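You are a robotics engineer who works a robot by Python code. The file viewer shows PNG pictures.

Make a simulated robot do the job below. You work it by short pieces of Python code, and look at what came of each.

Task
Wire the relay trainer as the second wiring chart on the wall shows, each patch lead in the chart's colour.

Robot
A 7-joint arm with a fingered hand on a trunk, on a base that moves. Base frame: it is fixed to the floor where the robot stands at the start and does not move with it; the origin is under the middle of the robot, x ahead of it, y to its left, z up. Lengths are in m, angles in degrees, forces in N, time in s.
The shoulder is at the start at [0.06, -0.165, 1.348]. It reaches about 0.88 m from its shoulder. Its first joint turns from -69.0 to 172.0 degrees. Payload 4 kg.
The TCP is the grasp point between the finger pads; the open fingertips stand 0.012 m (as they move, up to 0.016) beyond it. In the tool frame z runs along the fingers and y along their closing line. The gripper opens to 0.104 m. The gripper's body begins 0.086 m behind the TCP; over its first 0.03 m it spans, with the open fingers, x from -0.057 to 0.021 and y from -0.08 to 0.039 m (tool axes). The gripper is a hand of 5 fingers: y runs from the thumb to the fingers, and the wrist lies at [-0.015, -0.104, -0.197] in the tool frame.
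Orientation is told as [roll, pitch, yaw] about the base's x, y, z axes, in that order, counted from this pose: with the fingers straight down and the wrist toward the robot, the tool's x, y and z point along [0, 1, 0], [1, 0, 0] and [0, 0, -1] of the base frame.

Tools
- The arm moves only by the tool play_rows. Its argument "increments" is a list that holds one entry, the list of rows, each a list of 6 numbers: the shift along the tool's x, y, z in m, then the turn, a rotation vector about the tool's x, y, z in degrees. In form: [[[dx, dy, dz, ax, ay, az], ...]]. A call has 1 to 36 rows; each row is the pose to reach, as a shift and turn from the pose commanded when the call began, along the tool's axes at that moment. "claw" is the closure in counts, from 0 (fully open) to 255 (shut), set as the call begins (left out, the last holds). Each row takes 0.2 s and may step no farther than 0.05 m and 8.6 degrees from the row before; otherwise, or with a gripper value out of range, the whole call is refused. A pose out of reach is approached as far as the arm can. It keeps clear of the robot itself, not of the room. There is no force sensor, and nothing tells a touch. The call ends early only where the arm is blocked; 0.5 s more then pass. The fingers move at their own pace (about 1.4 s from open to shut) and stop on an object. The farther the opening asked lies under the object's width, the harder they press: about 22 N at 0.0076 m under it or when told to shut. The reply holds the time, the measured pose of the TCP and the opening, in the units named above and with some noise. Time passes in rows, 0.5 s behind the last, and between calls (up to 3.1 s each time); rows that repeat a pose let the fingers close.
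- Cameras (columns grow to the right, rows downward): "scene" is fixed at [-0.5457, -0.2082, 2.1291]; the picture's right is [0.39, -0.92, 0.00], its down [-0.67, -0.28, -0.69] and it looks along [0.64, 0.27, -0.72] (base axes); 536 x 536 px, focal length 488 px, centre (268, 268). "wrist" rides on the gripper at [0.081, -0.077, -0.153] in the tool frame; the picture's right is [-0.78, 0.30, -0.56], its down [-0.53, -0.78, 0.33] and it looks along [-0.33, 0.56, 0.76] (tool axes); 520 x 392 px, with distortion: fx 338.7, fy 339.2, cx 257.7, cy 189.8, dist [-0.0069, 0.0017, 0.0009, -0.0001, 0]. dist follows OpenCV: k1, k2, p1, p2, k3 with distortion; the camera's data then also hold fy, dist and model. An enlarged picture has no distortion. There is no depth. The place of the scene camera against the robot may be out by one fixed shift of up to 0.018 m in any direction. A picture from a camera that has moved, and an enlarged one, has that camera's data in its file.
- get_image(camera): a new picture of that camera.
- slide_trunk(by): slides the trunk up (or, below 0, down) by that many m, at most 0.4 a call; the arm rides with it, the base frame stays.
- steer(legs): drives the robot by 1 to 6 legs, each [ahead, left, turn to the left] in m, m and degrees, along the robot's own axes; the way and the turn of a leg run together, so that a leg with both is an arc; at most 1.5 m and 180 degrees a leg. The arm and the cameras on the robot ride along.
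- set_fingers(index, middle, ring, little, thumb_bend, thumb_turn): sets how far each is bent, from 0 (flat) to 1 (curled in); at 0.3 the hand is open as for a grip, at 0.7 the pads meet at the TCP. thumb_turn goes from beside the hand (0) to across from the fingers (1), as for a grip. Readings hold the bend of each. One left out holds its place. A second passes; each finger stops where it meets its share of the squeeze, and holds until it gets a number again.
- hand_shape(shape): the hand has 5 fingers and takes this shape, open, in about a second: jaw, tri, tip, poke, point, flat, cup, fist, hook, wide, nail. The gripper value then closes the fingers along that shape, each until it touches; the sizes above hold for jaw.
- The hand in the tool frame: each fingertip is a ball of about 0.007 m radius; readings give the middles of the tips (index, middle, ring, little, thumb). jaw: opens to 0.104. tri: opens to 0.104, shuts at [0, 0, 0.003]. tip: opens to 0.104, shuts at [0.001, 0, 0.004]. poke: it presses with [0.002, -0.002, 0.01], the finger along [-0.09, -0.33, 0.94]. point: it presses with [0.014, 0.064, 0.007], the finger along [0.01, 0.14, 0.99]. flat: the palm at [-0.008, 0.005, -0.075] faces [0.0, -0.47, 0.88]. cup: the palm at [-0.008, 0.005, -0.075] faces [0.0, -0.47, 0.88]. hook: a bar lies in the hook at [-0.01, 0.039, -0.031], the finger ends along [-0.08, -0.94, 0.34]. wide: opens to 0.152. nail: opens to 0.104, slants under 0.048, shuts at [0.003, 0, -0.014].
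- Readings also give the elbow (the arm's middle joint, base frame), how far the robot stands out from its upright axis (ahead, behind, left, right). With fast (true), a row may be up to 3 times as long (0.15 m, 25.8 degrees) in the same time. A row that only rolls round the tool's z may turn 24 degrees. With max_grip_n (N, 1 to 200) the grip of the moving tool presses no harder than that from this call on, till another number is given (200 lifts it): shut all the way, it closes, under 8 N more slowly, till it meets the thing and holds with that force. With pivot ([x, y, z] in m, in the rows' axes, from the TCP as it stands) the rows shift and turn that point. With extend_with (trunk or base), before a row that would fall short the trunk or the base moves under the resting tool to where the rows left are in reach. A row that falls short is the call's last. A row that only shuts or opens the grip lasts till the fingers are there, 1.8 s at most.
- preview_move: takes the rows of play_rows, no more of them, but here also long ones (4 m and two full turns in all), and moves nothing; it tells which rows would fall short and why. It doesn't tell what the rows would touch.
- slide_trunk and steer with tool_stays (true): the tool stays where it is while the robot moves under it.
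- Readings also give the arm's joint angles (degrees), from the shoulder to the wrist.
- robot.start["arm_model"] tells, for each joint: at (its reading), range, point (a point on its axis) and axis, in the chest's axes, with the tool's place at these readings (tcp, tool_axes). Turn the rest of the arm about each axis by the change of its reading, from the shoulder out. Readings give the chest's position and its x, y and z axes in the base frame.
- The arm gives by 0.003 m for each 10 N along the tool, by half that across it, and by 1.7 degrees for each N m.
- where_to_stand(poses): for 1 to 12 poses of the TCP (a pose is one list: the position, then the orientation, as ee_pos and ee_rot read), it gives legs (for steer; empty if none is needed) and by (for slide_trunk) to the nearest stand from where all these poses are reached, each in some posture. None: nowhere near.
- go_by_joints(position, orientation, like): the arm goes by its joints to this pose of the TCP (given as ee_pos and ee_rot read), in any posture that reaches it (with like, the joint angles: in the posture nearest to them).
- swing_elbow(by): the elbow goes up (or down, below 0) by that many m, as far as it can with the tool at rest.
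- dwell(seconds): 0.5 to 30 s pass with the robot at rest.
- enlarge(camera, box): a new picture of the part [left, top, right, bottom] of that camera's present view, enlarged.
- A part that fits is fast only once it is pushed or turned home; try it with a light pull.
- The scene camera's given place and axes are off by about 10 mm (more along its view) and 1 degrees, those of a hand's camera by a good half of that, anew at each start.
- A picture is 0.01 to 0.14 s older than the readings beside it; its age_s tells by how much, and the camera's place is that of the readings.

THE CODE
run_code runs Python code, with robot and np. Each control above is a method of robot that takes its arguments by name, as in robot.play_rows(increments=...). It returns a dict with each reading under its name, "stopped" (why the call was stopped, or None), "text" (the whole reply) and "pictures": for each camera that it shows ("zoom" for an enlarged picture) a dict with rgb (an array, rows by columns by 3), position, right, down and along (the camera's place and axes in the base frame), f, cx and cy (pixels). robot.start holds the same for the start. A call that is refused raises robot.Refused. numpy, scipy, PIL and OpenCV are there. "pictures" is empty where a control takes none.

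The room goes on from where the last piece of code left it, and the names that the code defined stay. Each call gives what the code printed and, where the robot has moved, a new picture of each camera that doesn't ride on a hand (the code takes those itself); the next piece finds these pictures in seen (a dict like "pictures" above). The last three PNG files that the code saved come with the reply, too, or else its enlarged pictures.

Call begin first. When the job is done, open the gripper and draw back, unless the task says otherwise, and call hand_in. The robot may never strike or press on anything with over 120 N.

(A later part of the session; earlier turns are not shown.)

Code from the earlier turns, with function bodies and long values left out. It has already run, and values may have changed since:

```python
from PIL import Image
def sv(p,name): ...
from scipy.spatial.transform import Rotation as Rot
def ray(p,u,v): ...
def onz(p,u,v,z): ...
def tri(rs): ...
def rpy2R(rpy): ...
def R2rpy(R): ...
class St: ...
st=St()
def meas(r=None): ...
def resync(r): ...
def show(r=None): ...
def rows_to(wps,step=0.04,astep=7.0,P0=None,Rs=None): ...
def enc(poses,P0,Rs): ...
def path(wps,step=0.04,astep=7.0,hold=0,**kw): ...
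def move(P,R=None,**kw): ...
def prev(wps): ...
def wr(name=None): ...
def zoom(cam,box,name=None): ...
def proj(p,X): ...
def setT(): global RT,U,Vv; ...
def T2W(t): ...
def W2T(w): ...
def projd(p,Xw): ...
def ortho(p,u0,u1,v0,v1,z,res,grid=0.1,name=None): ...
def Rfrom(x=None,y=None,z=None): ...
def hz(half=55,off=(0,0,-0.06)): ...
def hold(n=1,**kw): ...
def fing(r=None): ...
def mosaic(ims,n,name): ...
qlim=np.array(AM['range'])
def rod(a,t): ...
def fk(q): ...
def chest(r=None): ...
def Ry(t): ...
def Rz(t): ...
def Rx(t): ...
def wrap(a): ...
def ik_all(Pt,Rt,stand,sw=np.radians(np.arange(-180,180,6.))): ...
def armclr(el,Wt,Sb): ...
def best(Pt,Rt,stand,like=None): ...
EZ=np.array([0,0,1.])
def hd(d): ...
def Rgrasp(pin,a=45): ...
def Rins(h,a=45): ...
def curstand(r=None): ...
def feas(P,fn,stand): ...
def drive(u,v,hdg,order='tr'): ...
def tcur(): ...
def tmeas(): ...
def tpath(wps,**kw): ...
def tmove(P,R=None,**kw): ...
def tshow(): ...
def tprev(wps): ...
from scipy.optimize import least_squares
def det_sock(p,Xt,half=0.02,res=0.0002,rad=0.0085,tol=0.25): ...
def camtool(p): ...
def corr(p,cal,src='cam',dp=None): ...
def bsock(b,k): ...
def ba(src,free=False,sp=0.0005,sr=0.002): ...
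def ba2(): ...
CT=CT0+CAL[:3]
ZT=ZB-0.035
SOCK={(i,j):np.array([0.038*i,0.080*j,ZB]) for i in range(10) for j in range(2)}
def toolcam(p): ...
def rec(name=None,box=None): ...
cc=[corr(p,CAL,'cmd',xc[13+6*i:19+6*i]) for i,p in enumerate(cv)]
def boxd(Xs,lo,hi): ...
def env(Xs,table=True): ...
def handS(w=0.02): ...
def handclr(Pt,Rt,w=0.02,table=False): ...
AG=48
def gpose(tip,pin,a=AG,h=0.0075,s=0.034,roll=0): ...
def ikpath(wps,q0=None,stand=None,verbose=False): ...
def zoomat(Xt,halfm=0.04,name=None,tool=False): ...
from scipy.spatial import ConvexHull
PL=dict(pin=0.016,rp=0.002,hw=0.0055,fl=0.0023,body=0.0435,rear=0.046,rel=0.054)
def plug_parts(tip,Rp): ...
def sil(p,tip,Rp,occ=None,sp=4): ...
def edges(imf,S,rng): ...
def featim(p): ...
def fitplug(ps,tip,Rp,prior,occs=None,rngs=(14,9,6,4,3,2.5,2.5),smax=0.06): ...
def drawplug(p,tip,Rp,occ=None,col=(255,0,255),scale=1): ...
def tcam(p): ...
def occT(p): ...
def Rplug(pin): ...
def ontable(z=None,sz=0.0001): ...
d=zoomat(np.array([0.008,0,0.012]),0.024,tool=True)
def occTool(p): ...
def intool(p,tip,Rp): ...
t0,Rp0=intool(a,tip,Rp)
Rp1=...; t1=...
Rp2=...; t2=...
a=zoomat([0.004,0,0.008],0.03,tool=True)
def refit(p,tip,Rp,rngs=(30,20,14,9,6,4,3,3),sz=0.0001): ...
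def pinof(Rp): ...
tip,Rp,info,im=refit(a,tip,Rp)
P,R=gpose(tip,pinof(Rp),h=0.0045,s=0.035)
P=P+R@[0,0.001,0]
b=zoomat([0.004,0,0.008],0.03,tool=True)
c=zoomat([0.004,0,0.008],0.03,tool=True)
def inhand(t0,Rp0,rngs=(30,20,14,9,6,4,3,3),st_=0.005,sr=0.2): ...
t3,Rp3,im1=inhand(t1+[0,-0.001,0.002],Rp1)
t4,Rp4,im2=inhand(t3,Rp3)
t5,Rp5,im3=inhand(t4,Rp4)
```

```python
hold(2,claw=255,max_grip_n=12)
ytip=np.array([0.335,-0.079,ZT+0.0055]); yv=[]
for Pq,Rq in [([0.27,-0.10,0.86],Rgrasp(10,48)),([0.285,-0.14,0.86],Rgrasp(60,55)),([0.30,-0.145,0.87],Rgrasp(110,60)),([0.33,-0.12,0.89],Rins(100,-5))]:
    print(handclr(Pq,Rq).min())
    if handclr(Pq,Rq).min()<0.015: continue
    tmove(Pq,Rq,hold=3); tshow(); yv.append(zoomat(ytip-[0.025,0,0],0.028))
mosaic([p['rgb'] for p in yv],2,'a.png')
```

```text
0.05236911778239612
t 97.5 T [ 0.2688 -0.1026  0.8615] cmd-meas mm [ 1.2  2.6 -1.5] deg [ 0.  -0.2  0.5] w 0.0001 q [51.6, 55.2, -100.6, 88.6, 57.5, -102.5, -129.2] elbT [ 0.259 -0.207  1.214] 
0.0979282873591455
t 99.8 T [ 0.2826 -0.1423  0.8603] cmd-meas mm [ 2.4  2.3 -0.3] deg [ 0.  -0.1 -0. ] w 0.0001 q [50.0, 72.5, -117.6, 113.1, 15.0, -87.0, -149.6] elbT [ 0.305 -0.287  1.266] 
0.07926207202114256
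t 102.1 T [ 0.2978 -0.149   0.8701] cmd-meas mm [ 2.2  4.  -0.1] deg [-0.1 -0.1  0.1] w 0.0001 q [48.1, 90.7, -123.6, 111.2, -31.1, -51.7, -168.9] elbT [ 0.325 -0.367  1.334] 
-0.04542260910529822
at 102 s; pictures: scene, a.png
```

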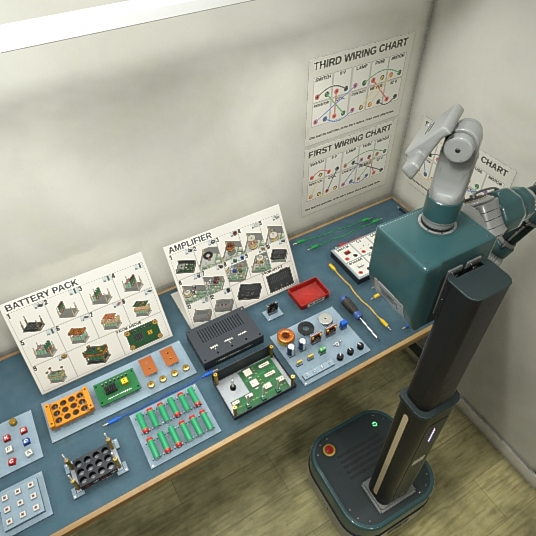

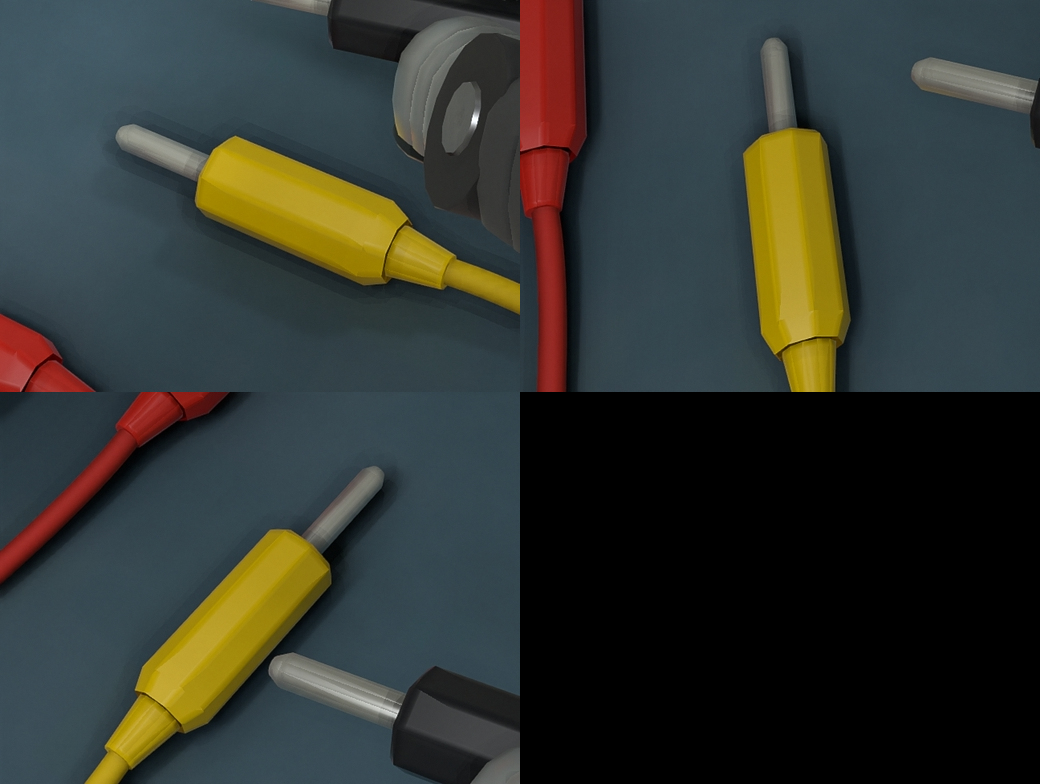

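```python
PL.update(tipr=0.001,tipl=0.0015,cf=0.92,cl=0.0007,rs=0.72,r1=0.0035,r2=0.0023)
def plug_parts(tip,Rp):
    a,b=PL['hw'],PL['fl']; oc=np.array([(a,b),(b,a),(-b,a),(-a,b),(-a,-b),(-b,-a),(b,-a),(a,-b)])
    th=np.linspace(0,2*np.pi,24,endpoint=False); ci=np.c_[np.cos(th),np.sin(th)]
    def ring(xy,s): return tip+np.c_[xy,np.full(len(xy),-s)]@Rp.T
    pin=np.vstack([ring(ci*PL['tipr'],0),ring(ci*PL['rp'],PL['tipl']),ring(ci*PL['rp'],PL['pin'])])
    body=np.vstack([ring(oc*PL['cf'],PL['pin']),ring(oc,PL['pin']+PL['cl']),ring(oc,PL['body']),ring(oc*PL['rs'],PL['rear'])])
    rel=np.vstack([ring(ci*PL['r1'],PL['rear']),ring(ci*PL['r2'],PL['rel'])])
    return [pin,body,rel]
ys=[tcam(p) for p in yv]
tips_px=[(116,133),(252,38),(379,76)]; rel_px=[(451,274),None,(114,366)]
x,res=tri([ray(q,*t) for q,t in zip(ys,tips_px)]); print(x,res)
x2,res=tri([ray(q,*t) for q,t in zip(ys,rel_px) if t]); print(x2,res,np.linalg.norm(x-x2))
pin0=np.degrees(np.arctan2(*(x-x2)[[1,0]]))
fits=[fitplug([q],onz(q,*t,ZT+0.0055),Rplug(pin0),ontable()) for q,t in zip(ys,tips_px)]
for f_ in fits: print(f_[0],pinof(f_[1]),f_[2])
keys=['pin','rp','hw','fl','body','rear','rel','tipr','tipl','cl','rs','r1','r2']
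for it in range(3):
    E=[]
    for q,(t,Rp_,_) in zip(ys,fits):
        S=sil(q,t,Rp_,sp=2); off,g=edges(featim(q),S,4 if it==0 else 2.5); ok=g>10
        E.append((S[ok,3:5]+off[ok,None]*S[ok,5:7],S[ok,7].astype(int)))
    k0=np.array([PL[k] for k in keys])
    def f(x):
        for k,v in zip(keys,x): PL[k]=v
        r=[]
        for i,(q,(t,Rp_,_)) in enumerate(zip(ys,fits)):
            dx=x[len(keys)+6*i:][:6]; t=t+dx[:3]; Rq=Rp_@Rot.from_rotvec(dx[3:]).as_matrix()
            hs=[ConvexHull(projd(q,v)).equations for v in plug_parts(t,Rq)]
            e=np.zeros(len(E[i][0]))
            for k in range(3):
                m=E[i][1]==k; e[m]=(E[i][0][m]@hs[k][:,:2].T+hs[k][:,2]).max(1)
            r+=[np.sign(e)*0.5*np.sqrt(np.log1p((e/0.5)**2))/0.4,[(t[2]-ZT-0.0055)/0.00005,Rq[2,2]/0.002,Rq[2,1]/0.01]]
        return np.concatenate(r+[(x[:len(keys)]-k0)/np.where(k0>0.1,0.1,0.001)])
    s=least_squares(f,np.r_[k0,np.zeros(18)],x_scale=np.r_[np.where(k0>0.1,0.1,0.001),([0.001]*3+[0.05]*3)*3],diff_step=None); f(s.x)
    fits=[(t+s.x[len(keys)+6*i:][:3],Rp_@Rot.from_rotvec(s.x[len(keys)+6*i:][3:6]).as_matrix(),0) for i,(t,Rp_,_) in enumerate(fits)]
    print({k:round(PL[k]*1000,2) for k in keys})
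for q,(t,Rp_,_) in zip(ys,fits):
    t2,R2,info=fitplug([q],t,Rp_,lambda t,R:np.zeros(1),rngs=(3,3,3)); print(t,t2-t,R2[:,2]-Rp_[:,2],info)
mosaic([drawplug(q,t,Rp_) for q,(t,Rp_,_) in zip(ys,fits)],3,'a.png')
```

```text
[ 0.3362 -0.0781  0.8034] [np.float64(0.00025551616849493443), np.float64(0.0005333255178778713), np.float64(0.0003743229625381252)]
[ 0.2796 -0.0813  0.8044] [np.float64(6.680533797778182e-05), np.float64(6.680533797778773e-05)] 0.05668147847279224
[ 0.3344 -0.0778  0.8056] 3.549607045395582 {'n': 196, 'inl': 0.77, 'med': 0.15}
[ 0.3345 -0.0791  0.8056] 3.251932547514476 {'n': 183, 'inl': 0.82, 'med': 0.11}
[ 0.3343 -0.079   0.8056] 3.269986994809897 {'n': 205, 'inl': 0.72, 'med': 0.08}
{'pin': np.float64(17.09), 'rp': np.float64(1.98), 'hw': np.float64(5.49), 'fl': np.float64(2.2), 'body': np.float64(43.99), 'rear': np.float64(46.77), 'rel': np.float64(54.27), 'tipr': np.float64(1.13), 'tipl': np.float64(1.58), 'cl': np.float64(0.8), 'rs': np.float64(778.47), 'r1': np.float64(3.62), 'r2': np.float64(2.5)}
{'pin': np.float64(17.08), 'rp': np.float64(1.98), 'hw': np.float64(5.49), 'fl': np.float64(2.2), 'body': np.float64(43.96), 'rear': np.float64(46.9), 'rel': np.float64(54.29), 'tipr': np.float64(1.13), 'tipl': np.float64(1.57), 'cl': np.float64(0.8), 'rs': np.float64(770.86), 'r1': np.float64(3.6), 'r2': np.float64(2.5)}
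{'pin': np.float64(17.08), 'rp': np.float64(1.98), 'hw': np.float64(5.49), 'fl': np.float64(2.21), 'body': np.float64(43.97), 'rear': np.float64(46.93), 'rel': np.float64(54.3), 'tipr': np.float64(1.13), 'tipl': np.float64(1.57), 'cl': np.float64(0.8), 'rs': np.float64(767.72), 'r1': np.float64(3.59), 'r2': np.float64(2.5)}
[ 0.3345 -0.0778  0.8055] [ 0. -0. -0.] [-0.      0.0003  0.0016] {'n': 194, 'inl': 0.95, 'med': 0.05}
[ 0.3346 -0.0791  0.8056] [-0.     -0.      0.0001] [ 0.     -0.0001  0.0007] {'n': 182, 'inl': 1.0, 'med': 0.07}
[ 0.3346 -0.0789  0.8055] [-0.0001 -0.      0.0001] [-0.0002  0.0022 -0.0056] {'n': 208, 'inl': 0.98, 'med': 0.07}
at 102 s; pictures: a.png
```

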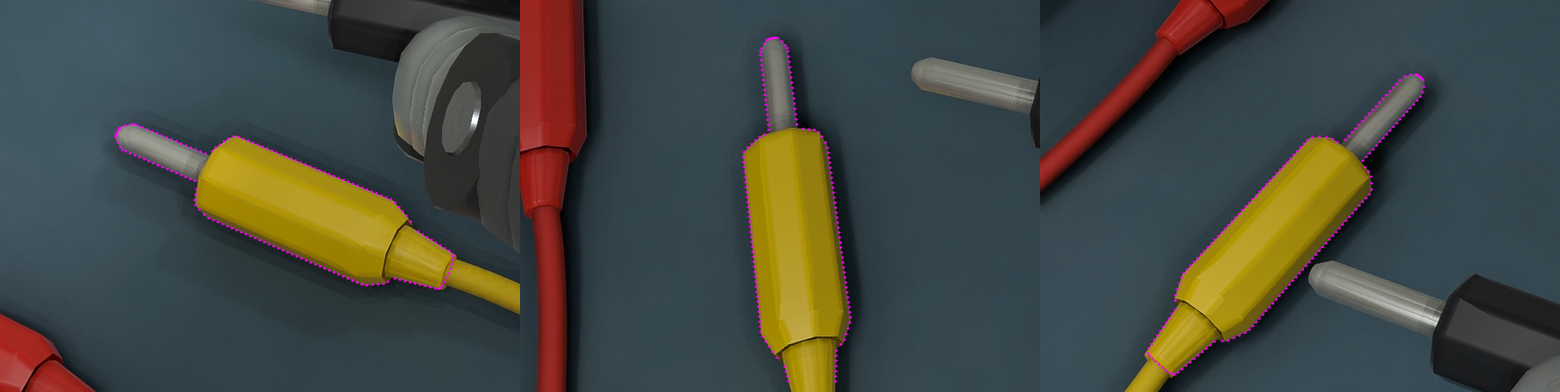

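```python
PL.update(pin=0.01705,rp=0.00199,hw=0.0055,fl=0.00222,body=0.044,rear=0.04695)
qs=[tcam(cc[i]) for i in (1,2,6,8,7)]
t,Rq,info=fitplug(qs,np.array([0.0047,-0.0605,0.8055]),Rplug(182.5),lambda t,R:np.r_[R[2,1]/0.02],rngs=(3,3,2.5,2.5)); print(t,Rq[:,2],info)
t6,Rp6,im=inhand(t5,Rp5,st_=0.02,sr=0.5); Image.fromarray(im).save('a.png')
def Rfor(h,d):
    """tool orientation (bench frame) that makes tool-frame direction d point straight down, with heading h"""
    a=np.degrees(np.arctan2(d[0],d[2])); R=Rins(h,a); w=R@d
    ax=np.cross(w,-EZ); s=np.linalg.norm(ax)
    return R if s<1e-9 else Rot.from_rotvec(ax/s*np.arcsin(s)).as_matrix()@R
for h in (20,30,45,55):
    Rq=Rfor(h,Rp6[:,2]); Pq=SOCK[9,0]+[0,0,-0.017]-Rq@t6; print(h,handclr(Pq,Rq,0.005).min().round(3),best(Pq,Rq,curstand())['sc'],ikpath([([0.28,-0.09,0.93],Rins(70,10)),(Pq+[0,0,0.05],Rq)]))
```

```text
[ 0.005  -0.0605  0.8052] [-0.9991 -0.041  -0.0066] {'n': 169, 'inl': 0.93, 'med': 0.2}
tip [25.8726  2.9212 32.5088] dir [0.7956 0.0825 0.6002] a 53.0 s 36.4 off up,y -8.2 0.6 gap 16.3 w 0.0001 {'n': 130, 'inl': 0.88, 'med': 0.21}
20 0.013 30.0 ('jump', array([ 0.2978, -0.1389,  0.8767]), array([  22.3822,   91.9172,  -98.4872,  107.7079,  -44.4906,  -46.8623, -170.9526]))
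30 0.013 30.0 ('jump', array([ 0.2978, -0.1389,  0.8767]), array([  22.3822,   91.9172,  -98.4872,  107.7079,  -44.4906,  -46.8623, -170.9526]))
45 0.013 30.0 ('jump', array([ 0.2978, -0.1389,  0.8767]), array([  22.3822,   91.9172,  -98.4872,  107.7079,  -44.4906,  -46.8623, -170.9526]))
55 0.013 30.0 ('jump', array([ 0.2978, -0.1389,  0.8767]), array([  22.3822,   91.9172,  -98.4872,  107.7079,  -44.4906,  -46.8623, -170.9526]))
at 102 s; pictures: a.png
```

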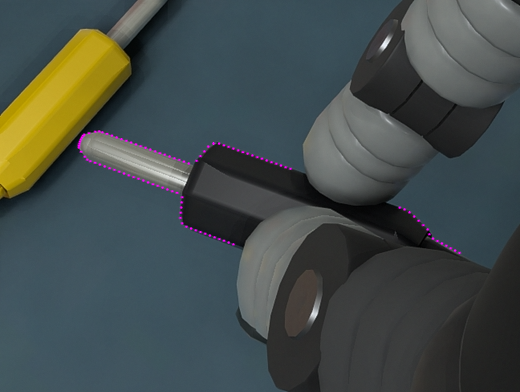

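```python
P,R=gpose([0.34,-0.165],7)
tpath([([0.29,-0.15,0.86],Rgrasp(60,55)),(P+[0,0,0.03],R),(P+[0,0,0.0075],R)],hold=1)
tl,Rl,im0=inhand(t6,Rp6,st_=0.02,sr=0.5)
hold(3,claw=200); fing()
tmove(P+[0,0,0.005],R,hold=2)
a=zoomat([0.004,0,0.008],0.03,tool=True)
Pt,Rt=tcur(); g=Pt+Rt@tl; g[2]=ZT+0.0055
tip,Rp,info,im=refit(a,g,Rplug(pinof(Rt@Rl))); print(tip,pinof(Rp),info)
mosaic([im0,im],2,'a.png')
```

```text
tip [ 42.685  -33.3659 -14.7436] dir [ 0.8672 -0.4927  0.0717] a 85.3 s 50.5 off up,y 21.6 -8.1 gap 9.6 w 0.0001 {'n': 28, 'inl': 0.64, 'med': 0.43}
tip w 0.0234 bend [0.61, 0.93, 0.95, 0.96, 0.62, 1.0] tips [[-0.0002, 0.0179, 0.0045], [-0.0079, -0.0038, -0.0476], [-0.025, -0.0069, -0.0542], [-0.0367, -0.0077, -0.0618], [0.0001, -0.0192, 0.0028]]
Traceback (most recent call last):
  File "code35", line 8, in <module>
    tip,Rp,info,im=refit(a,g,Rplug(pinof(Rt@Rl))); print(tip,pinof(Rp),info)
                   ~~~~~^^^^^^^^^^^^^^^^^^^^^^^^^
  File "code30", line 7, in refit
    t,R,info=fitplug([q],tip,Rp,ontable(sz=sz),[oc],rngs=rngs)
             ~~~~~~~^^^^^^^^^^^^^^^^^^^^^^^^^^^^^^^^^^^^^^^^^^
  File "code27", line 60, in fitplug
    s=least_squares(f,np.zeros(6),x_scale=[0.001]*3+[0.05]*3); tip,Rp=upd(s.x)
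  File "code27", line 57, in f
    t,R=upd(x); e=np.concatenate([((projd(p,t+Lc@R.T)-tg)*nr).sum(1) for p,Lc,tg,nr in dat])
                  ~~~~~~~~~~~~~~^^^^^^^^^^^^^^^^^^^^^^^^^^^^^^^^^^^^^^^^^^^^^^^^^^^^^^^^^^^^
ValueError: need at least one array to concatenate
at 108 s; pictures: scene, 156_zoom.png, 159_zoom.png
```

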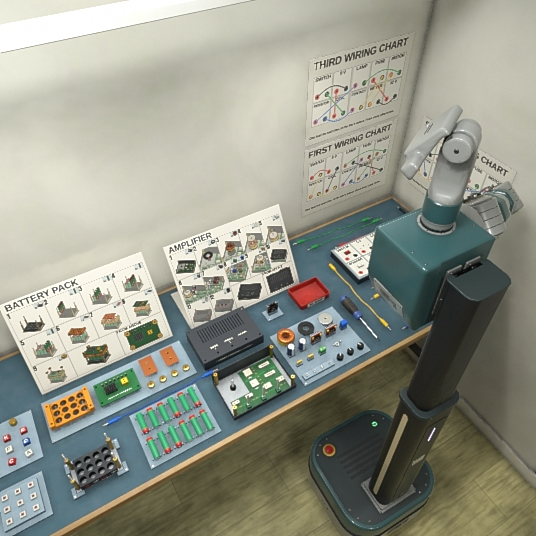

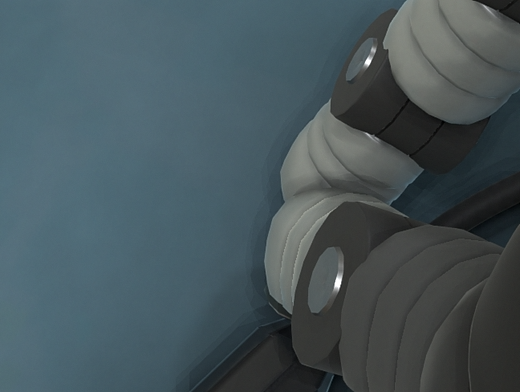

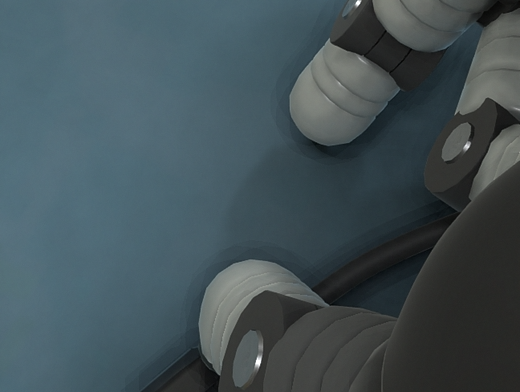

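```python
tmove(P+[-0.04,0.02,0.06],R,hold=2); tshow()
p=rec('a.png')
ortho(p,0.2,0.44,-0.3,-0.02,ZT+0.0055,0.0004,grid=0.02,name='b.png');
```

```text
t 109.4 T [ 0.2621 -0.1524  0.87  ] cmd-meas mm [ 2.2  3.  -0.2] deg [0.2 0.  0.3] w 0.0248 q [48.3, 60.3, -99.2, 97.3, 58.1, -103.9, -122.8] elbT [ 0.275 -0.235  1.221]
at 109 s; pictures: scene, a.png, b.png
```

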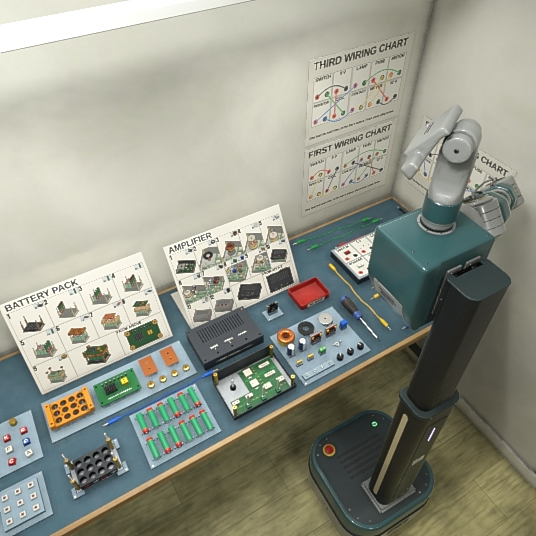

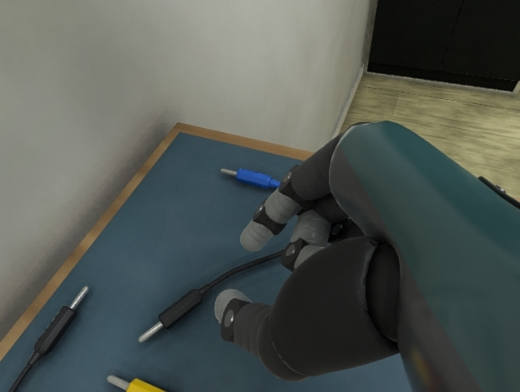

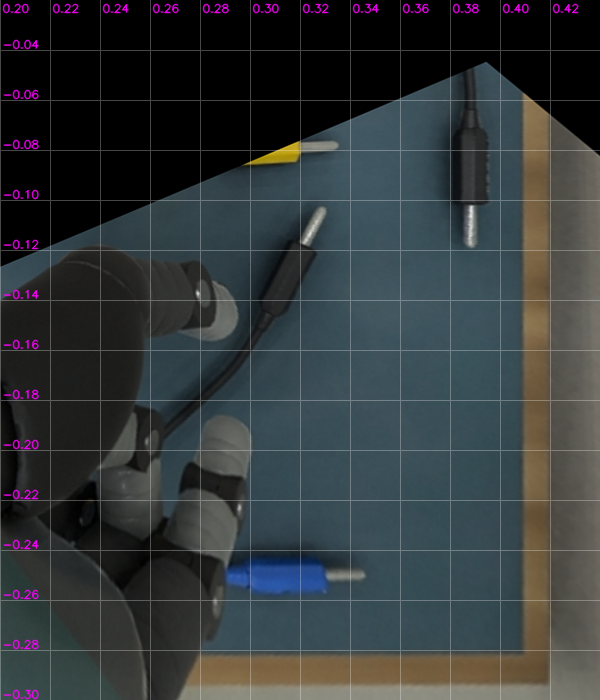

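```python
def look(tip,pin,a=AG,back=0.05,up=0.04,via=[],roll=0,rngs=(40,30,20,14,9,6,4,3,3)):
    P,R=gpose(tip,pin,a,roll=roll)
    tpath(via+[(P-back*hd(pin)+[0,0,up],R)],hold=2)
    t=np.array([tip[0],tip[1],ZT+0.0055]); p=zoomat(t-0.025*hd(pin),0.035)
    t,Rp,info,im=refit(p,t,Rplug(pin),rngs); print('look',t,round(pinof(Rp),1),info)
    return t,Rp,im
def approach(t,Rp,a=AG,s=0.035,h=0.0072,roll=0,dy=0.001):
    P,R=gpose(t,pinof(Rp),a,h,s,roll); P=P+R@[0,dy,0]
    tpath([(P+[0,0,0.025],R),(P+[0,0,0.004],R)],step=0.015,hold=2)
    p=zoomat([0.004,0,0.008],0.03,tool=True); t,Rp,info,im=refit(p,t,Rp,(14,9,6,4,3,3)); print('near',t,round(pinof(Rp),1),info)
    P,R=gpose(t,pinof(Rp),a,h,s,roll); P=P+R@[0,dy,0]
    tmove(P,R,step=0.002,hold=1)
    return t,Rp,im,P,R
tip,Rp,im0=look([0.329,-0.103],61)
tip,Rp,im1,P,R=approach(tip,Rp); tshow(); fing()
tl,Rl=R.T@(tip-P),R.T@Rp
hold(1,claw=255,max_grip_n=2); fing()
for i in range(2):
    hold(3); tl,Rl,im2=inhand(tl,Rl,st_=0.01)
tmove(P+[0,0,0.012],R,step=0.004,hold=1); tl,Rl,im3=inhand(tl,Rl,st_=0.01)
ims=[im0,im1,im2,im3]
for i in range(2):
    hold(15); tl,Rl,im=inhand(tl,Rl,st_=0.01); ims.append(im)
mosaic(ims,3,'a.png')
```

```text
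look [ 0.3284 -0.1033  0.8055] 62.7 {'n': 156, 'inl': 0.84, 'med': 0.14}
near [ 0.3288 -0.1035  0.8057] 62.8 {'n': 170, 'inl': 0.85, 'med': 0.37}
t 114.6 T [ 0.3113 -0.1406  0.8109] cmd-meas mm [ 1.4  3.7 -1.4] deg [-0.3  0.1  0.4] w 0.0212 q [43.6, 66.0, -120.1, 99.9, 6.3, -82.1, -138.8] elbT [ 0.29  -0.274  1.231] 
tip w 0.0212 bend [0.67, 0.94, 0.97, 0.98, 0.62, 1.0] tips [[0.0008, 0.0127, 0.0028], [-0.0091, -0.0045, -0.049], [-0.0249, -0.0068, -0.0585], [-0.0367, -0.0082, -0.0637], [0.0021, -0.0118, 0.0003]]
tip w 0.0061 bend [0.65, 0.93, 0.95, 0.96, 0.67, 1.0] tips [[0.0013, 0.0114, 0.0049], [-0.0087, -0.0046, -0.0469], [-0.0252, -0.0068, -0.0556], [-0.036, -0.008, -0.0618], [0.0015, -0.0123, 0.0033]]
tip [24.5086 -1.4955 27.9624] dir [ 0.7539 -0.0049  0.657 ] a 48.9 s 33.4 off up,y -2.5 -0.4 gap 21.3 w 0.0045 {'n': 135, 'inl': 0.88, 'med': 0.18}
tip [23.7362 -0.4646 30.8987] dir [ 0.7696 -0.0186  0.6383] a 50.3 s 34.6 off up,y -6.1 1.1 gap 21.3 w 0.0045 {'n': 139, 'inl': 0.96, 'med': 0.19}
tip [22.2292 -2.6123 31.8349] dir [ 0.7616 -0.0673  0.6445] a 49.8 s 34.6 off up,y -7.6 1.0 gap 20.2 w 0.0049 {'n': 141, 'inl': 0.9, 'med': 0.12}
tip [22.1275 -2.5037 32.2773] dir [ 0.7616 -0.069   0.6443] a 49.8 s 34.7 off up,y -8.0 1.1 gap 20.2 w 0.0049 {'n': 142, 'inl': 0.91, 'med': 0.15}
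tip [21.9617 -2.2905 32.9009] dir [ 0.7621 -0.0704  0.6436] a 49.8 s 35.0 off up,y -8.6 1.4 gap 20.2 w 0.0049 {'n': 138, 'inl': 0.88, 'med': 0.25}
at 124 s; pictures: scene, a.png
```

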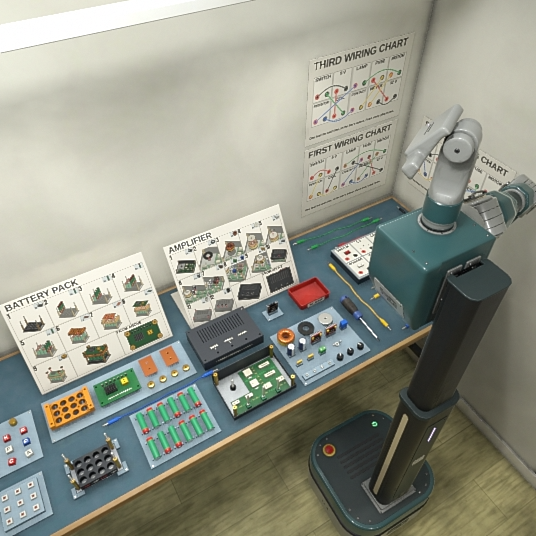

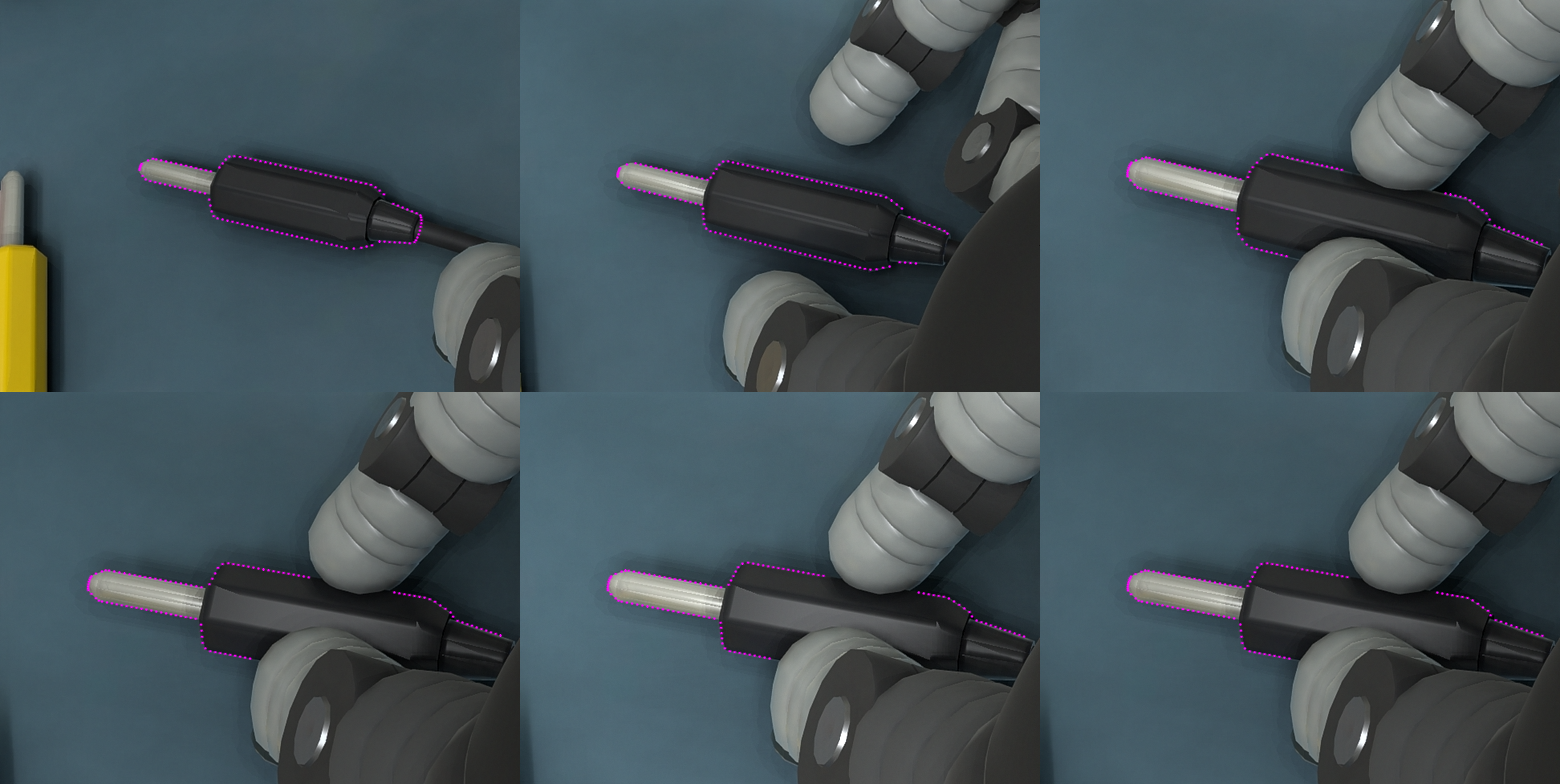

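```python
def pathclr(wps,w=0.008):
    P0,R0_=tcur(); return min(handclr(P,R,w).min() for P,R in rows_to(wps,0.02,5,P0,R0_))
def tprev2(wps):
    poses=rows_to([(T2W(P),RT@R) for P,R in wps],0.08,25)
    return robot.preview_move(increments=[enc(poses,st.P,st.R)])['text'].split('\n')[0]
Ri=Rfor(45,Rl[:,2]); Pi=SOCK[9,0]+[0,0,0.02]-Ri@tl
P0,R0c=tcur()
wps=[(P0+[0,0,0.06],R0c),(np.array([0.32,-0.06,0.91]),Ri),(Pi,Ri)]
print(pathclr(wps[:2]),tprev2(wps))
tpath(wps,step=0.02,astep=6,hold=2); tshow(); fing()
tl,Rl,im=inhand(tl,Rl,st_=0.01); Image.fromarray(im).save('b.png')
p=rec('a.png')
```

```text
0.07018576780518129 would fall short: row 4, 5, 6, 7, 8, 9 (row 4: joint 3, 7 at its end (1 is at the shoulder); short by 0.011 m and 20.0 degrees; another posture of the arm reaches the last pose; with extend_with the robot looks for a place from which the rows are in reach)
!! stopped/short None 0.05207196172942861 96.33433608283408
t: 126.9
ee_pos: [0.8744, -0.3021, 0.8889]
ee_rot: [25.2, -32.9, -22.3]
grip_width: 0.005
shape: tip
bend: [0.67, 0.96, 0.97, 0.98, 0.67, 1.0]
fingertips: [[0.0015, 0.0088, 0.004], [-0.0092, -0.0027, -0.051], [-0.0258, -0.006, -0.0593], [-0.0375, -0.0079, -0.0647], [0.0004, -0.0112, 0.0032]]
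joint angles: [61.3, 66.8, -145.4, 107.2, -14.0, -99.1, -172.9]
elbow: [0.7823, -0.4017, 1.2698]
out of reach, approached as far as the arm can: row 13 (row 13: joint 3, 7 at its end (1 is at the shoulder); short by 0.005 m and 8.0 degrees)
joints allow a turn about the tool's z of: [190.0, 0.0]
trunk travel left (down, up): [-0.844, 0.066]
robot x, y, heading: [0.2989, -0.2563, 52.7]
stands out: [0.33, 0.24, 0.24, 0.555]
chest position: [0.3014, -0.2576, 1.351]
chest axes: [[0.6091, 0.7931, -0.0009], [-0.7931, 0.6091, 0.0038], [0.0036, -0.0016, 1.0]]
t 126.9 T [ 0.3142 -0.1168  0.8889] cmd-meas mm [0. 0. 0.] deg [0. 0. 0.] w 0.005 q [61.3, 66.8, -145.4, 107.2, -14.0, -99.1, -172.9] elbT [ 0.298 -0.252  1.27 ] 
tip w 0.005 bend [0.67, 0.96, 0.97, 0.98, 0.67, 1.0] tips [[0.0015, 0.0088, 0.004], [-0.0092, -0.0027, -0.051], [-0.0258, -0.006, -0.0593], [-0.0375, -0.0079, -0.0647], [0.0004, -0.0112, 0.0032]]
tip [21.3358  1.2725 33.4436] dir [0.7473 0.0466 0.6629] a 48.4 s 35.1 off up,y -8.8 0.8 gap 20.0 w 0.005 {'n': 133, 'inl': 0.97, 'med': 0.16}
at 128 s; pictures: scene, b.png, a.png
```

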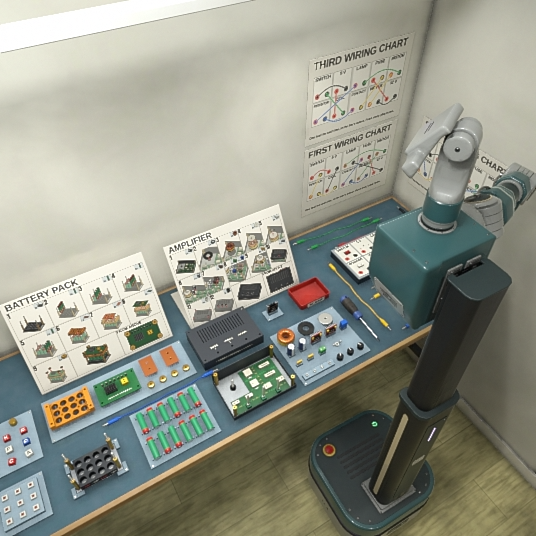

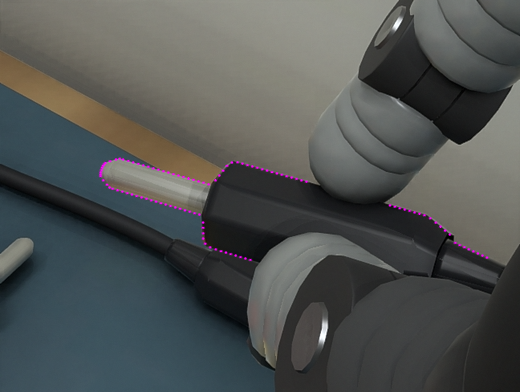

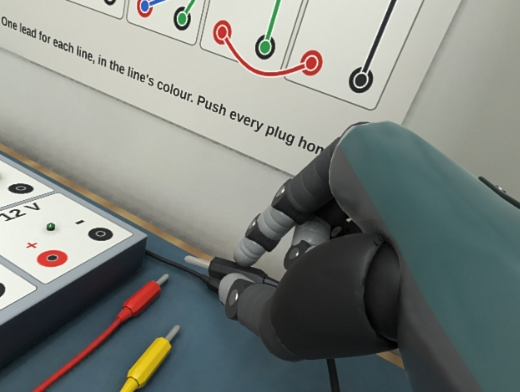

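```python
def fkT(q,stand):
    P,R,_,_=fk(q); Rb=Rz(np.radians(stand[2])); return np.array([stand[0],stand[1],stand[3]])+Rb@P,Rb@R
def jwps(P1,R1,like=None,arc=0.0,P0=None,R0_=None,q0=None):
    stand=curstand(); q0=np.array(st.last['joint angles']) if q0 is None else q0
    if P0 is None: P0,R0_=tcur()
    qs,el,Wt,Sb=ik_all(np.array(P1),R1,stand)
    if len(qs)==0: return None
    mar=np.minimum(qs-qlim[:,0],qlim[:,1]-qs).min(1); ref=q0 if like is None else like
    ok=(qs[:,5]<0)|(like is not None)
    cost=np.abs(qs-ref).sum(1)+6*np.maximum(28-mar,0)+1000*(~ok)+3000*np.maximum(0.03-armclr(el,Wt,Sb),0)
    q1=qs[np.argmin(cost)]
    n=max(2,int(np.abs(q1-q0).max()/15)+1); out=[]
    for s in np.linspace(0,1,n+1)[1:]:
        R=fkT(q0+(q1-q0)*s,stand)[1] if s<1 else R1
        out.append((P0+(np.array(P1)-P0)*s+EZ*arc*np.sin(np.pi*s),R))
    return out,q1
def safe(wps,minclr=0.008,w=None,**kw):
    c=pathclr(wps,st.last['grip_width'] if w is None else w)
    poses=rows_to([(T2W(P),RT@R) for P,R in wps],0.1,30)
    if len(poses)>36: poses=poses[::2]+[poses[-1]]
    # preview wants rows relative to the start; keep them short of a half turn by unwrapping
    rows=enc(poses,st.P,st.R); txt=robot.preview_move(increments=[rows])['text'].split('\n')[0]
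    if c<minclr or 'every row' not in txt: print('NOT MOVED: clr',round(c,3),txt); return False
    return tpath(wps,**kw)
Ri=Rfor(45,np.array([0.755,0,0.656])); Pi=SOCK[9,0]+[0,0,0.02]-Ri@tl
wps,q1=jwps(np.array([0.31,-0.07,0.92]),Ri,arc=0.01); print(q1,[round(pinof(np.c_[EZ,EZ,R@Rl[:,2]])) for P,R in wps],[round((R@Rl[:,2])[2],2) for P,R in wps])
ok=safe(wps+[(Pi,Ri)],step=0.02,astep=6,hold=2); tshow(); fing()
tl,Rl,im=inhand(tl,Rl,st_=0.01); Image.fromarray(im).save('b.png')
p=rec('a.png')
```

```text
[  61.3416   94.3812 -125.4903  104.9124  -76.8252  -33.3475   97.6509] [92, 89, 83, 75, 64, 52, 40, 31, 24, 19, 16, 15, 14, 13, 14, 15, 17, 23, 123] [np.float64(0.0), np.float64(0.2), np.float64(0.36), np.float64(0.48), np.float64(0.55), np.float64(0.56), np.float64(0.52), np.float64(0.43), np.float64(0.3), np.float64(0.13), np.float64(-0.05), np.float64(-0.24), np.float64(-0.42), np.float64(-0.59), np.float64(-0.74), np.float64(-0.85), np.float64(-0.94), np.float64(-0.98), np.float64(-1.0)]
NOT MOVED: clr 0.048 would fall short: row 13, 14, 15, 16, 17, 18, 19, 20 (row 13: joint 3, 7 at its end (1 is at the shoulder); short by 0.002 m and 183.0 degrees; another posture of the arm reaches the last pose; with extend_with the robot looks for a place from which the rows are in reach)
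t 126.9 T [ 0.3142 -0.1168  0.8889] cmd-meas mm [0. 0. 0.] deg [0. 0. 0.] w 0.005 q [61.3, 66.8, -145.4, 107.2, -14.0, -99.1, -172.9] elbT [ 0.298 -0.252  1.27 ] 
tip w 0.005 bend [0.67, 0.96, 0.97, 0.98, 0.67, 1.0] tips [[0.0015, 0.0088, 0.004], [-0.0092, -0.0027, -0.051], [-0.0258, -0.006, -0.0593], [-0.0375, -0.0079, -0.0647], [0.0004, -0.0112, 0.0032]]
tip [ 62.219  -46.8897 -99.338 ] dir [ 0.6846 -0.2662 -0.6786] a 134.8 s 124.0 off up,y 30.0 -12.7 gap 20.0 w 0.005 {'n': 64, 'inl': 0.77, 'med': 0.45}
at 129 s; pictures: scene, b.png, a.png
```

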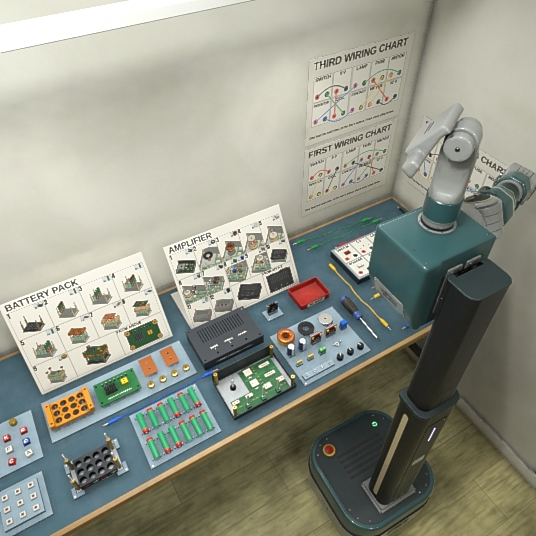

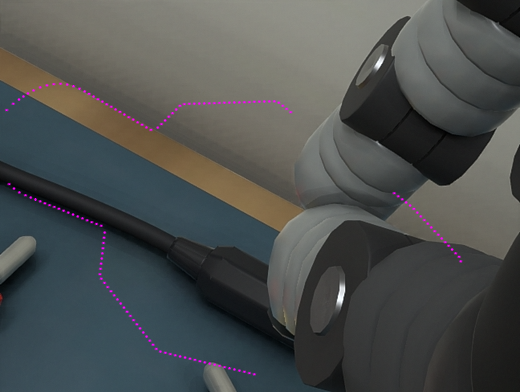

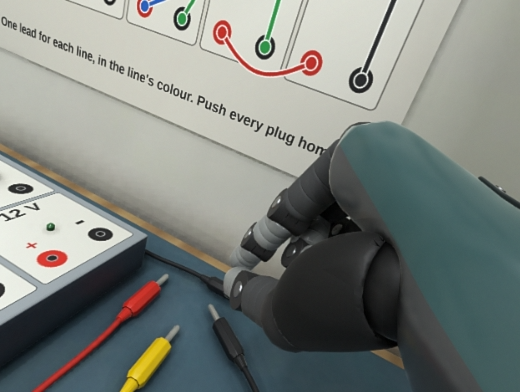

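```python
def depthscan(p,t0,Rp0,deps=np.arange(-6,9,2)*0.001,rolls=(0,15,30)):
    q=toolcam(p); oc=occTool(p); v=(t0-CT)/np.linalg.norm(t0-CT); out=[]
    for dd in deps:
        bst=None
        for ro in rolls:
            ts=t0+v*dd; Rs=Rp0@Rz(np.radians(ro))
            t,Rq,info=fitplug([q],ts,Rs,lambda t,R:np.r_[((t-ts)@v)/0.00002],[oc],rngs=(6,4,3,2.5,2.5))
            S=sil(q,t,Rq,oc); off,g=edges(featim(q),S,2.5); ok=g>7; cost=np.mean(np.minimum(off[ok]**2,1.0))
            if bst is None or cost<bst[0]: bst=(cost,t,Rq)
        cost,t,Rq=bst; dvec=Rq[:,2]; m=(p['tips'][0]+p['tips'][4])/2; s=(t-m)@dvec; off=t-s*dvec-m; up=np.cross([0,1,0],dvec)
        roll=np.degrees(np.arctan2(Rq[:,0]@np.cross(dvec,up),Rq[:,0]@up))%45
        print(round(dd*1000),'cost',round(cost,3),'tip',t*1000,'a',round(np.degrees(np.arctan2(dvec[0],dvec[2])),1),'dy',round(dvec[1],3),'off',round(off@up*1000,1),round(off[1]*1000,1),'roll',round(roll))
        out.append(bst)
    return min(out,key=lambda x:x[0])
tb,Rb_,info=fitplug([toolcam(b)],t1,Rp1,lambda t,R:np.r_[(t-t1)/0.001,Rot.from_matrix(Rp1.T@R).as_rotvec()/0.03],[occTool(b)]) if isinstance(b,dict) and 'rgb' in b else (None,)*3
print(type(b),tb)
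_,tb,Rb_=depthscan(b,tb,Rb_)
tc_,Rc_,info=fitplug([toolcam(c)],tb,Rb_,lambda t,R:np.r_[(t-tb)/0.001,Rot.from_matrix(Rb_.T@R).as_rotvec()/np.array([0.03,0.03,0.5])],[occTool(c)],rngs=(20,14,9,6,4,3))
_,tc_,Rc_=depthscan(c,tc_,Rc_)
mosaic([drawplug(toolcam(b),tb,Rb_,occTool(b),scale=1.5),drawplug(toolcam(c),tc_,Rc_,occTool(c),scale=1.5)],2,'a.png')
```

```text
<class 'dict'> [ 0.0255 -0.002   0.0293]
-6 cost 0.362 tip [26.897  -3.8214 23.7522] a 46.2 dy 0.015 off 3.2 -2.2 roll 24
-4 cost 0.169 tip [26.4247 -3.2245 25.6026] a 47.3 dy 0.005 off 0.9 -1.3 roll 26
-2 cost 0.114 tip [25.9431 -2.6177 27.4456] a 48.2 dy -0.004 off -1.3 -0.4 roll 26
0 cost 0.119 tip [25.4825 -1.9798 29.2854] a 48.8 dy -0.011 off -3.4 0.5 roll 20
2 cost 0.127 tip [24.9981 -1.3657 31.1245] a 49.8 dy -0.02 off -5.7 1.5 roll 18
4 cost 0.113 tip [24.5486 -0.6879 32.9531] a 51.1 dy -0.024 off -8.3 2.3 roll 35
6 cost 0.15 tip [24.0655 -0.0572 34.7879] a 52.0 dy -0.031 off -10.6 3.2 roll 39
8 cost 0.161 tip [23.5879  0.5663 36.6271] a 52.9 dy -0.039 off -12.9 4.2 roll 5
-6 cost 0.37 tip [26.6418 -4.837  26.6839] a 47.1 dy -0.076 off 0.8 -2.2 roll 25
-4 cost 0.265 tip [26.2061 -4.1448 28.512 ] a 48.1 dy -0.074 off -1.4 -1.5 roll 21
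-2 cost 0.176 tip [25.7405 -3.5416 30.3608] a 49.3 dy -0.086 off -3.9 -0.4 roll 20
0 cost 0.12 tip [25.2468 -2.9381 32.2008] a 50.3 dy -0.095 off -6.2 0.6 roll 21
2 cost 0.188 tip [24.7716 -2.3399 34.0489] a 51.3 dy -0.106 off -8.5 1.6 roll 19
4 cost 0.21 tip [24.2943 -1.7203 35.8891] a 52.4 dy -0.115 off -10.9 2.7 roll 23
6 cost 0.265 tip [23.8523 -1.1175 37.7456] a 54.0 dy -0.129 off -13.7 3.8 roll 24
8 cost 0.376 tip [23.3783 -0.4826 39.5818] a 54.9 dy -0.137 off -16.0 4.8 roll 25
at 129 s; pictures: a.png
```

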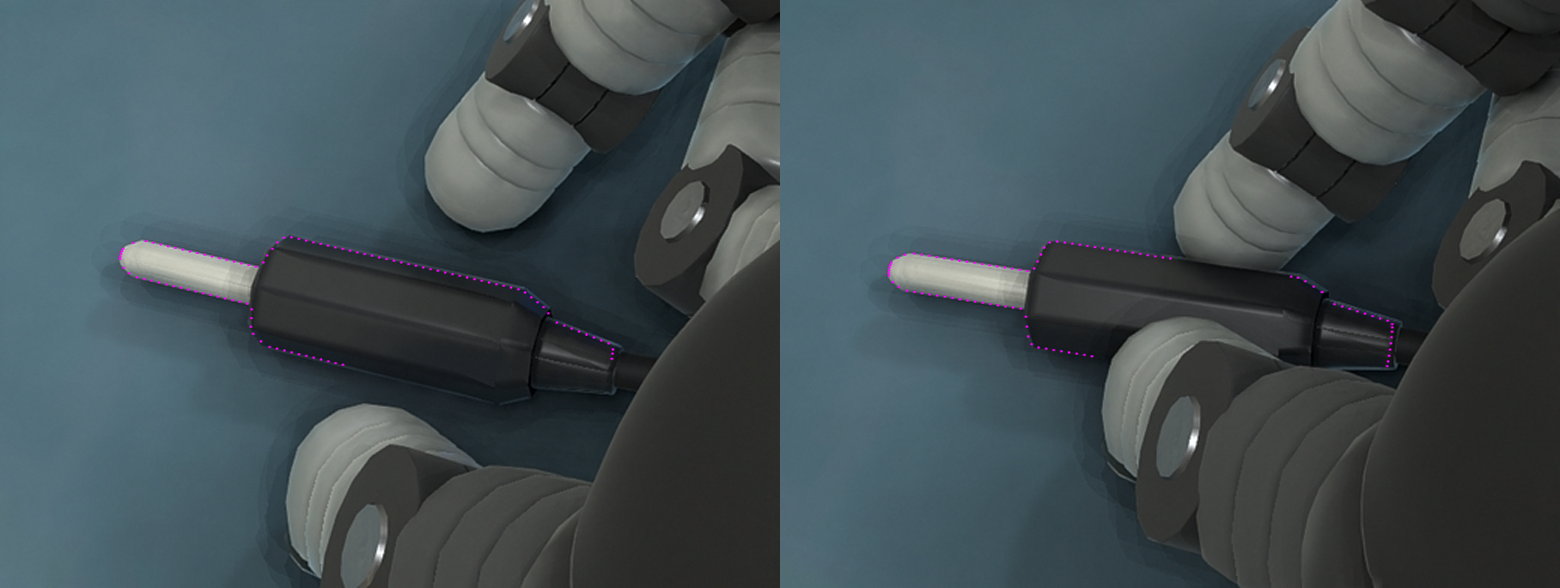

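```python
tmove([0.30,-0.17,0.89],Rgrasp(75,60),hold=1); tshow()
r=robot.hand_shape(shape='nail'); st.last=r; fing()
ims=[]
for cl in (150,185,205,230):
    hold(5,claw=cl,max_grip_n=5); fing(); ims.append(zoomat([0.003,0,-0.012],0.03,tool=True)['rgb'])
hold(4,claw=190)
mosaic(ims,2,'a.png')
p=rec()
ortho(p,0.24,0.44,-0.22,-0.02,ZT+0.0055,0.0004,grid=0.02,name='b.png');
```

```text
t 131.0 T [ 0.3    -0.1711  0.8894] cmd-meas mm [-0.   1.1  0.6] deg [ 0.  -0.3 -0.1] w 0.0 q [52.3, 86.0, -122.3, 120.2, 1.7, -76.3, -163.2] elbT [ 0.325 -0.347  1.32 ] 
nail w 0.096 bend [0.33, 0.93, 0.95, 0.96, 0.32, 0.99] tips [[0.0006, 0.0546, 0.004], [-0.009, -0.004, -0.0487], [-0.0242, -0.0066, -0.0555], [-0.0361, -0.0084, -0.0621], [-0.0003, -0.0569, 0.0017]]
nail w 0.0434 bend [0.63, 0.93, 0.95, 0.96, 0.4, 1.0] tips [[0.0008, 0.0275, -0.0139], [-0.0089, -0.0045, -0.0472], [-0.0249, -0.0073, -0.0548], [-0.0361, -0.0076, -0.0611], [0.0002, -0.0305, -0.015]]
nail w 0.0273 bend [0.71, 0.93, 0.95, 0.96, 0.5, 1.0] tips [[0.0028, 0.0207, -0.013], [-0.0089, -0.0045, -0.0472], [-0.0249, -0.0073, -0.0548], [-0.0368, -0.0086, -0.0619], [0.0022, -0.0219, -0.0155]]
nail w 0.021 bend [0.72, 0.93, 0.95, 0.96, 0.5, 1.0] tips [[0.0033, 0.0181, -0.0139], [-0.0089, -0.0045, -0.0472], [-0.0252, -0.0066, -0.0559], [-0.0368, -0.0086, -0.0619], [0.0021, -0.0181, -0.0148]]
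nail w 0.0105 bend [0.74, 0.93, 0.95, 0.96, 0.5, 1.0] tips [[0.003, 0.0125, -0.0141], [-0.0089, -0.0045, -0.0472], [-0.0244, -0.0065, -0.0548], [-0.0357, -0.0073, -0.0622], [0.0023, -0.0129, -0.0147]]
at 141 s; pictures: scene, a.png, b.png
```

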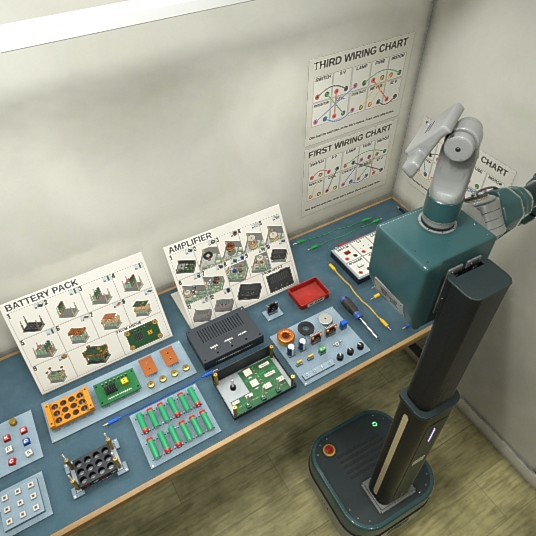

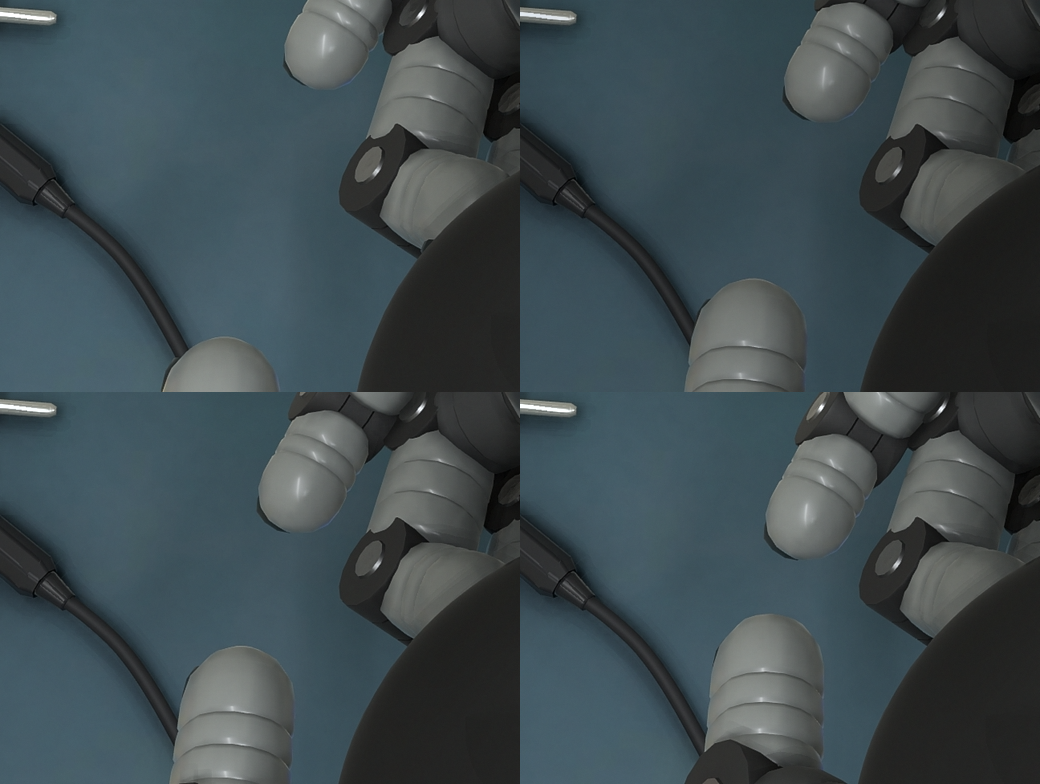

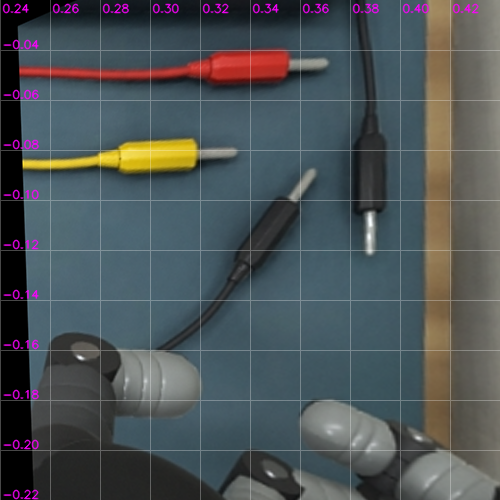

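```python
wps,q1=jwps(np.array([0.12,-0.19,0.93]),Rgrasp(180,75),like=np.array([30,70,-70,110,60,-50,-30.]),arc=0.02); print(q1)
print(safe(wps,hold=2)); tshow()
p=rec('a.png')
ortho(p,-0.1,0.2,-0.31,-0.02,ZT+0.0055,0.0005,grid=0.02,name='b.png');
```

```text
[  6.0718 101.2085 -79.9921 130.3111 125.2838  26.9127 -33.332 ]
NOT MOVED: clr 0.107 would fall short: row 8, 9, 10 (row 8: joint 3, 7 at its end (1 is at the shoulder); short by 0.007 m and 139.0 degrees; another posture of the arm reaches the last pose; with extend_with the robot looks for a place from which the rows are in reach)
False
t 141.1 T [ 0.3002 -0.171   0.8892] cmd-meas mm [-0.2  1.   0.8] deg [ 0.1 -0.1 -0.2] w 0.0259 q [52.3, 86.0, -122.3, 120.2, 1.8, -76.3, -163.4] elbT [ 0.325 -0.347  1.32 ]
at 141 s; pictures: scene, a.png, b.png
```

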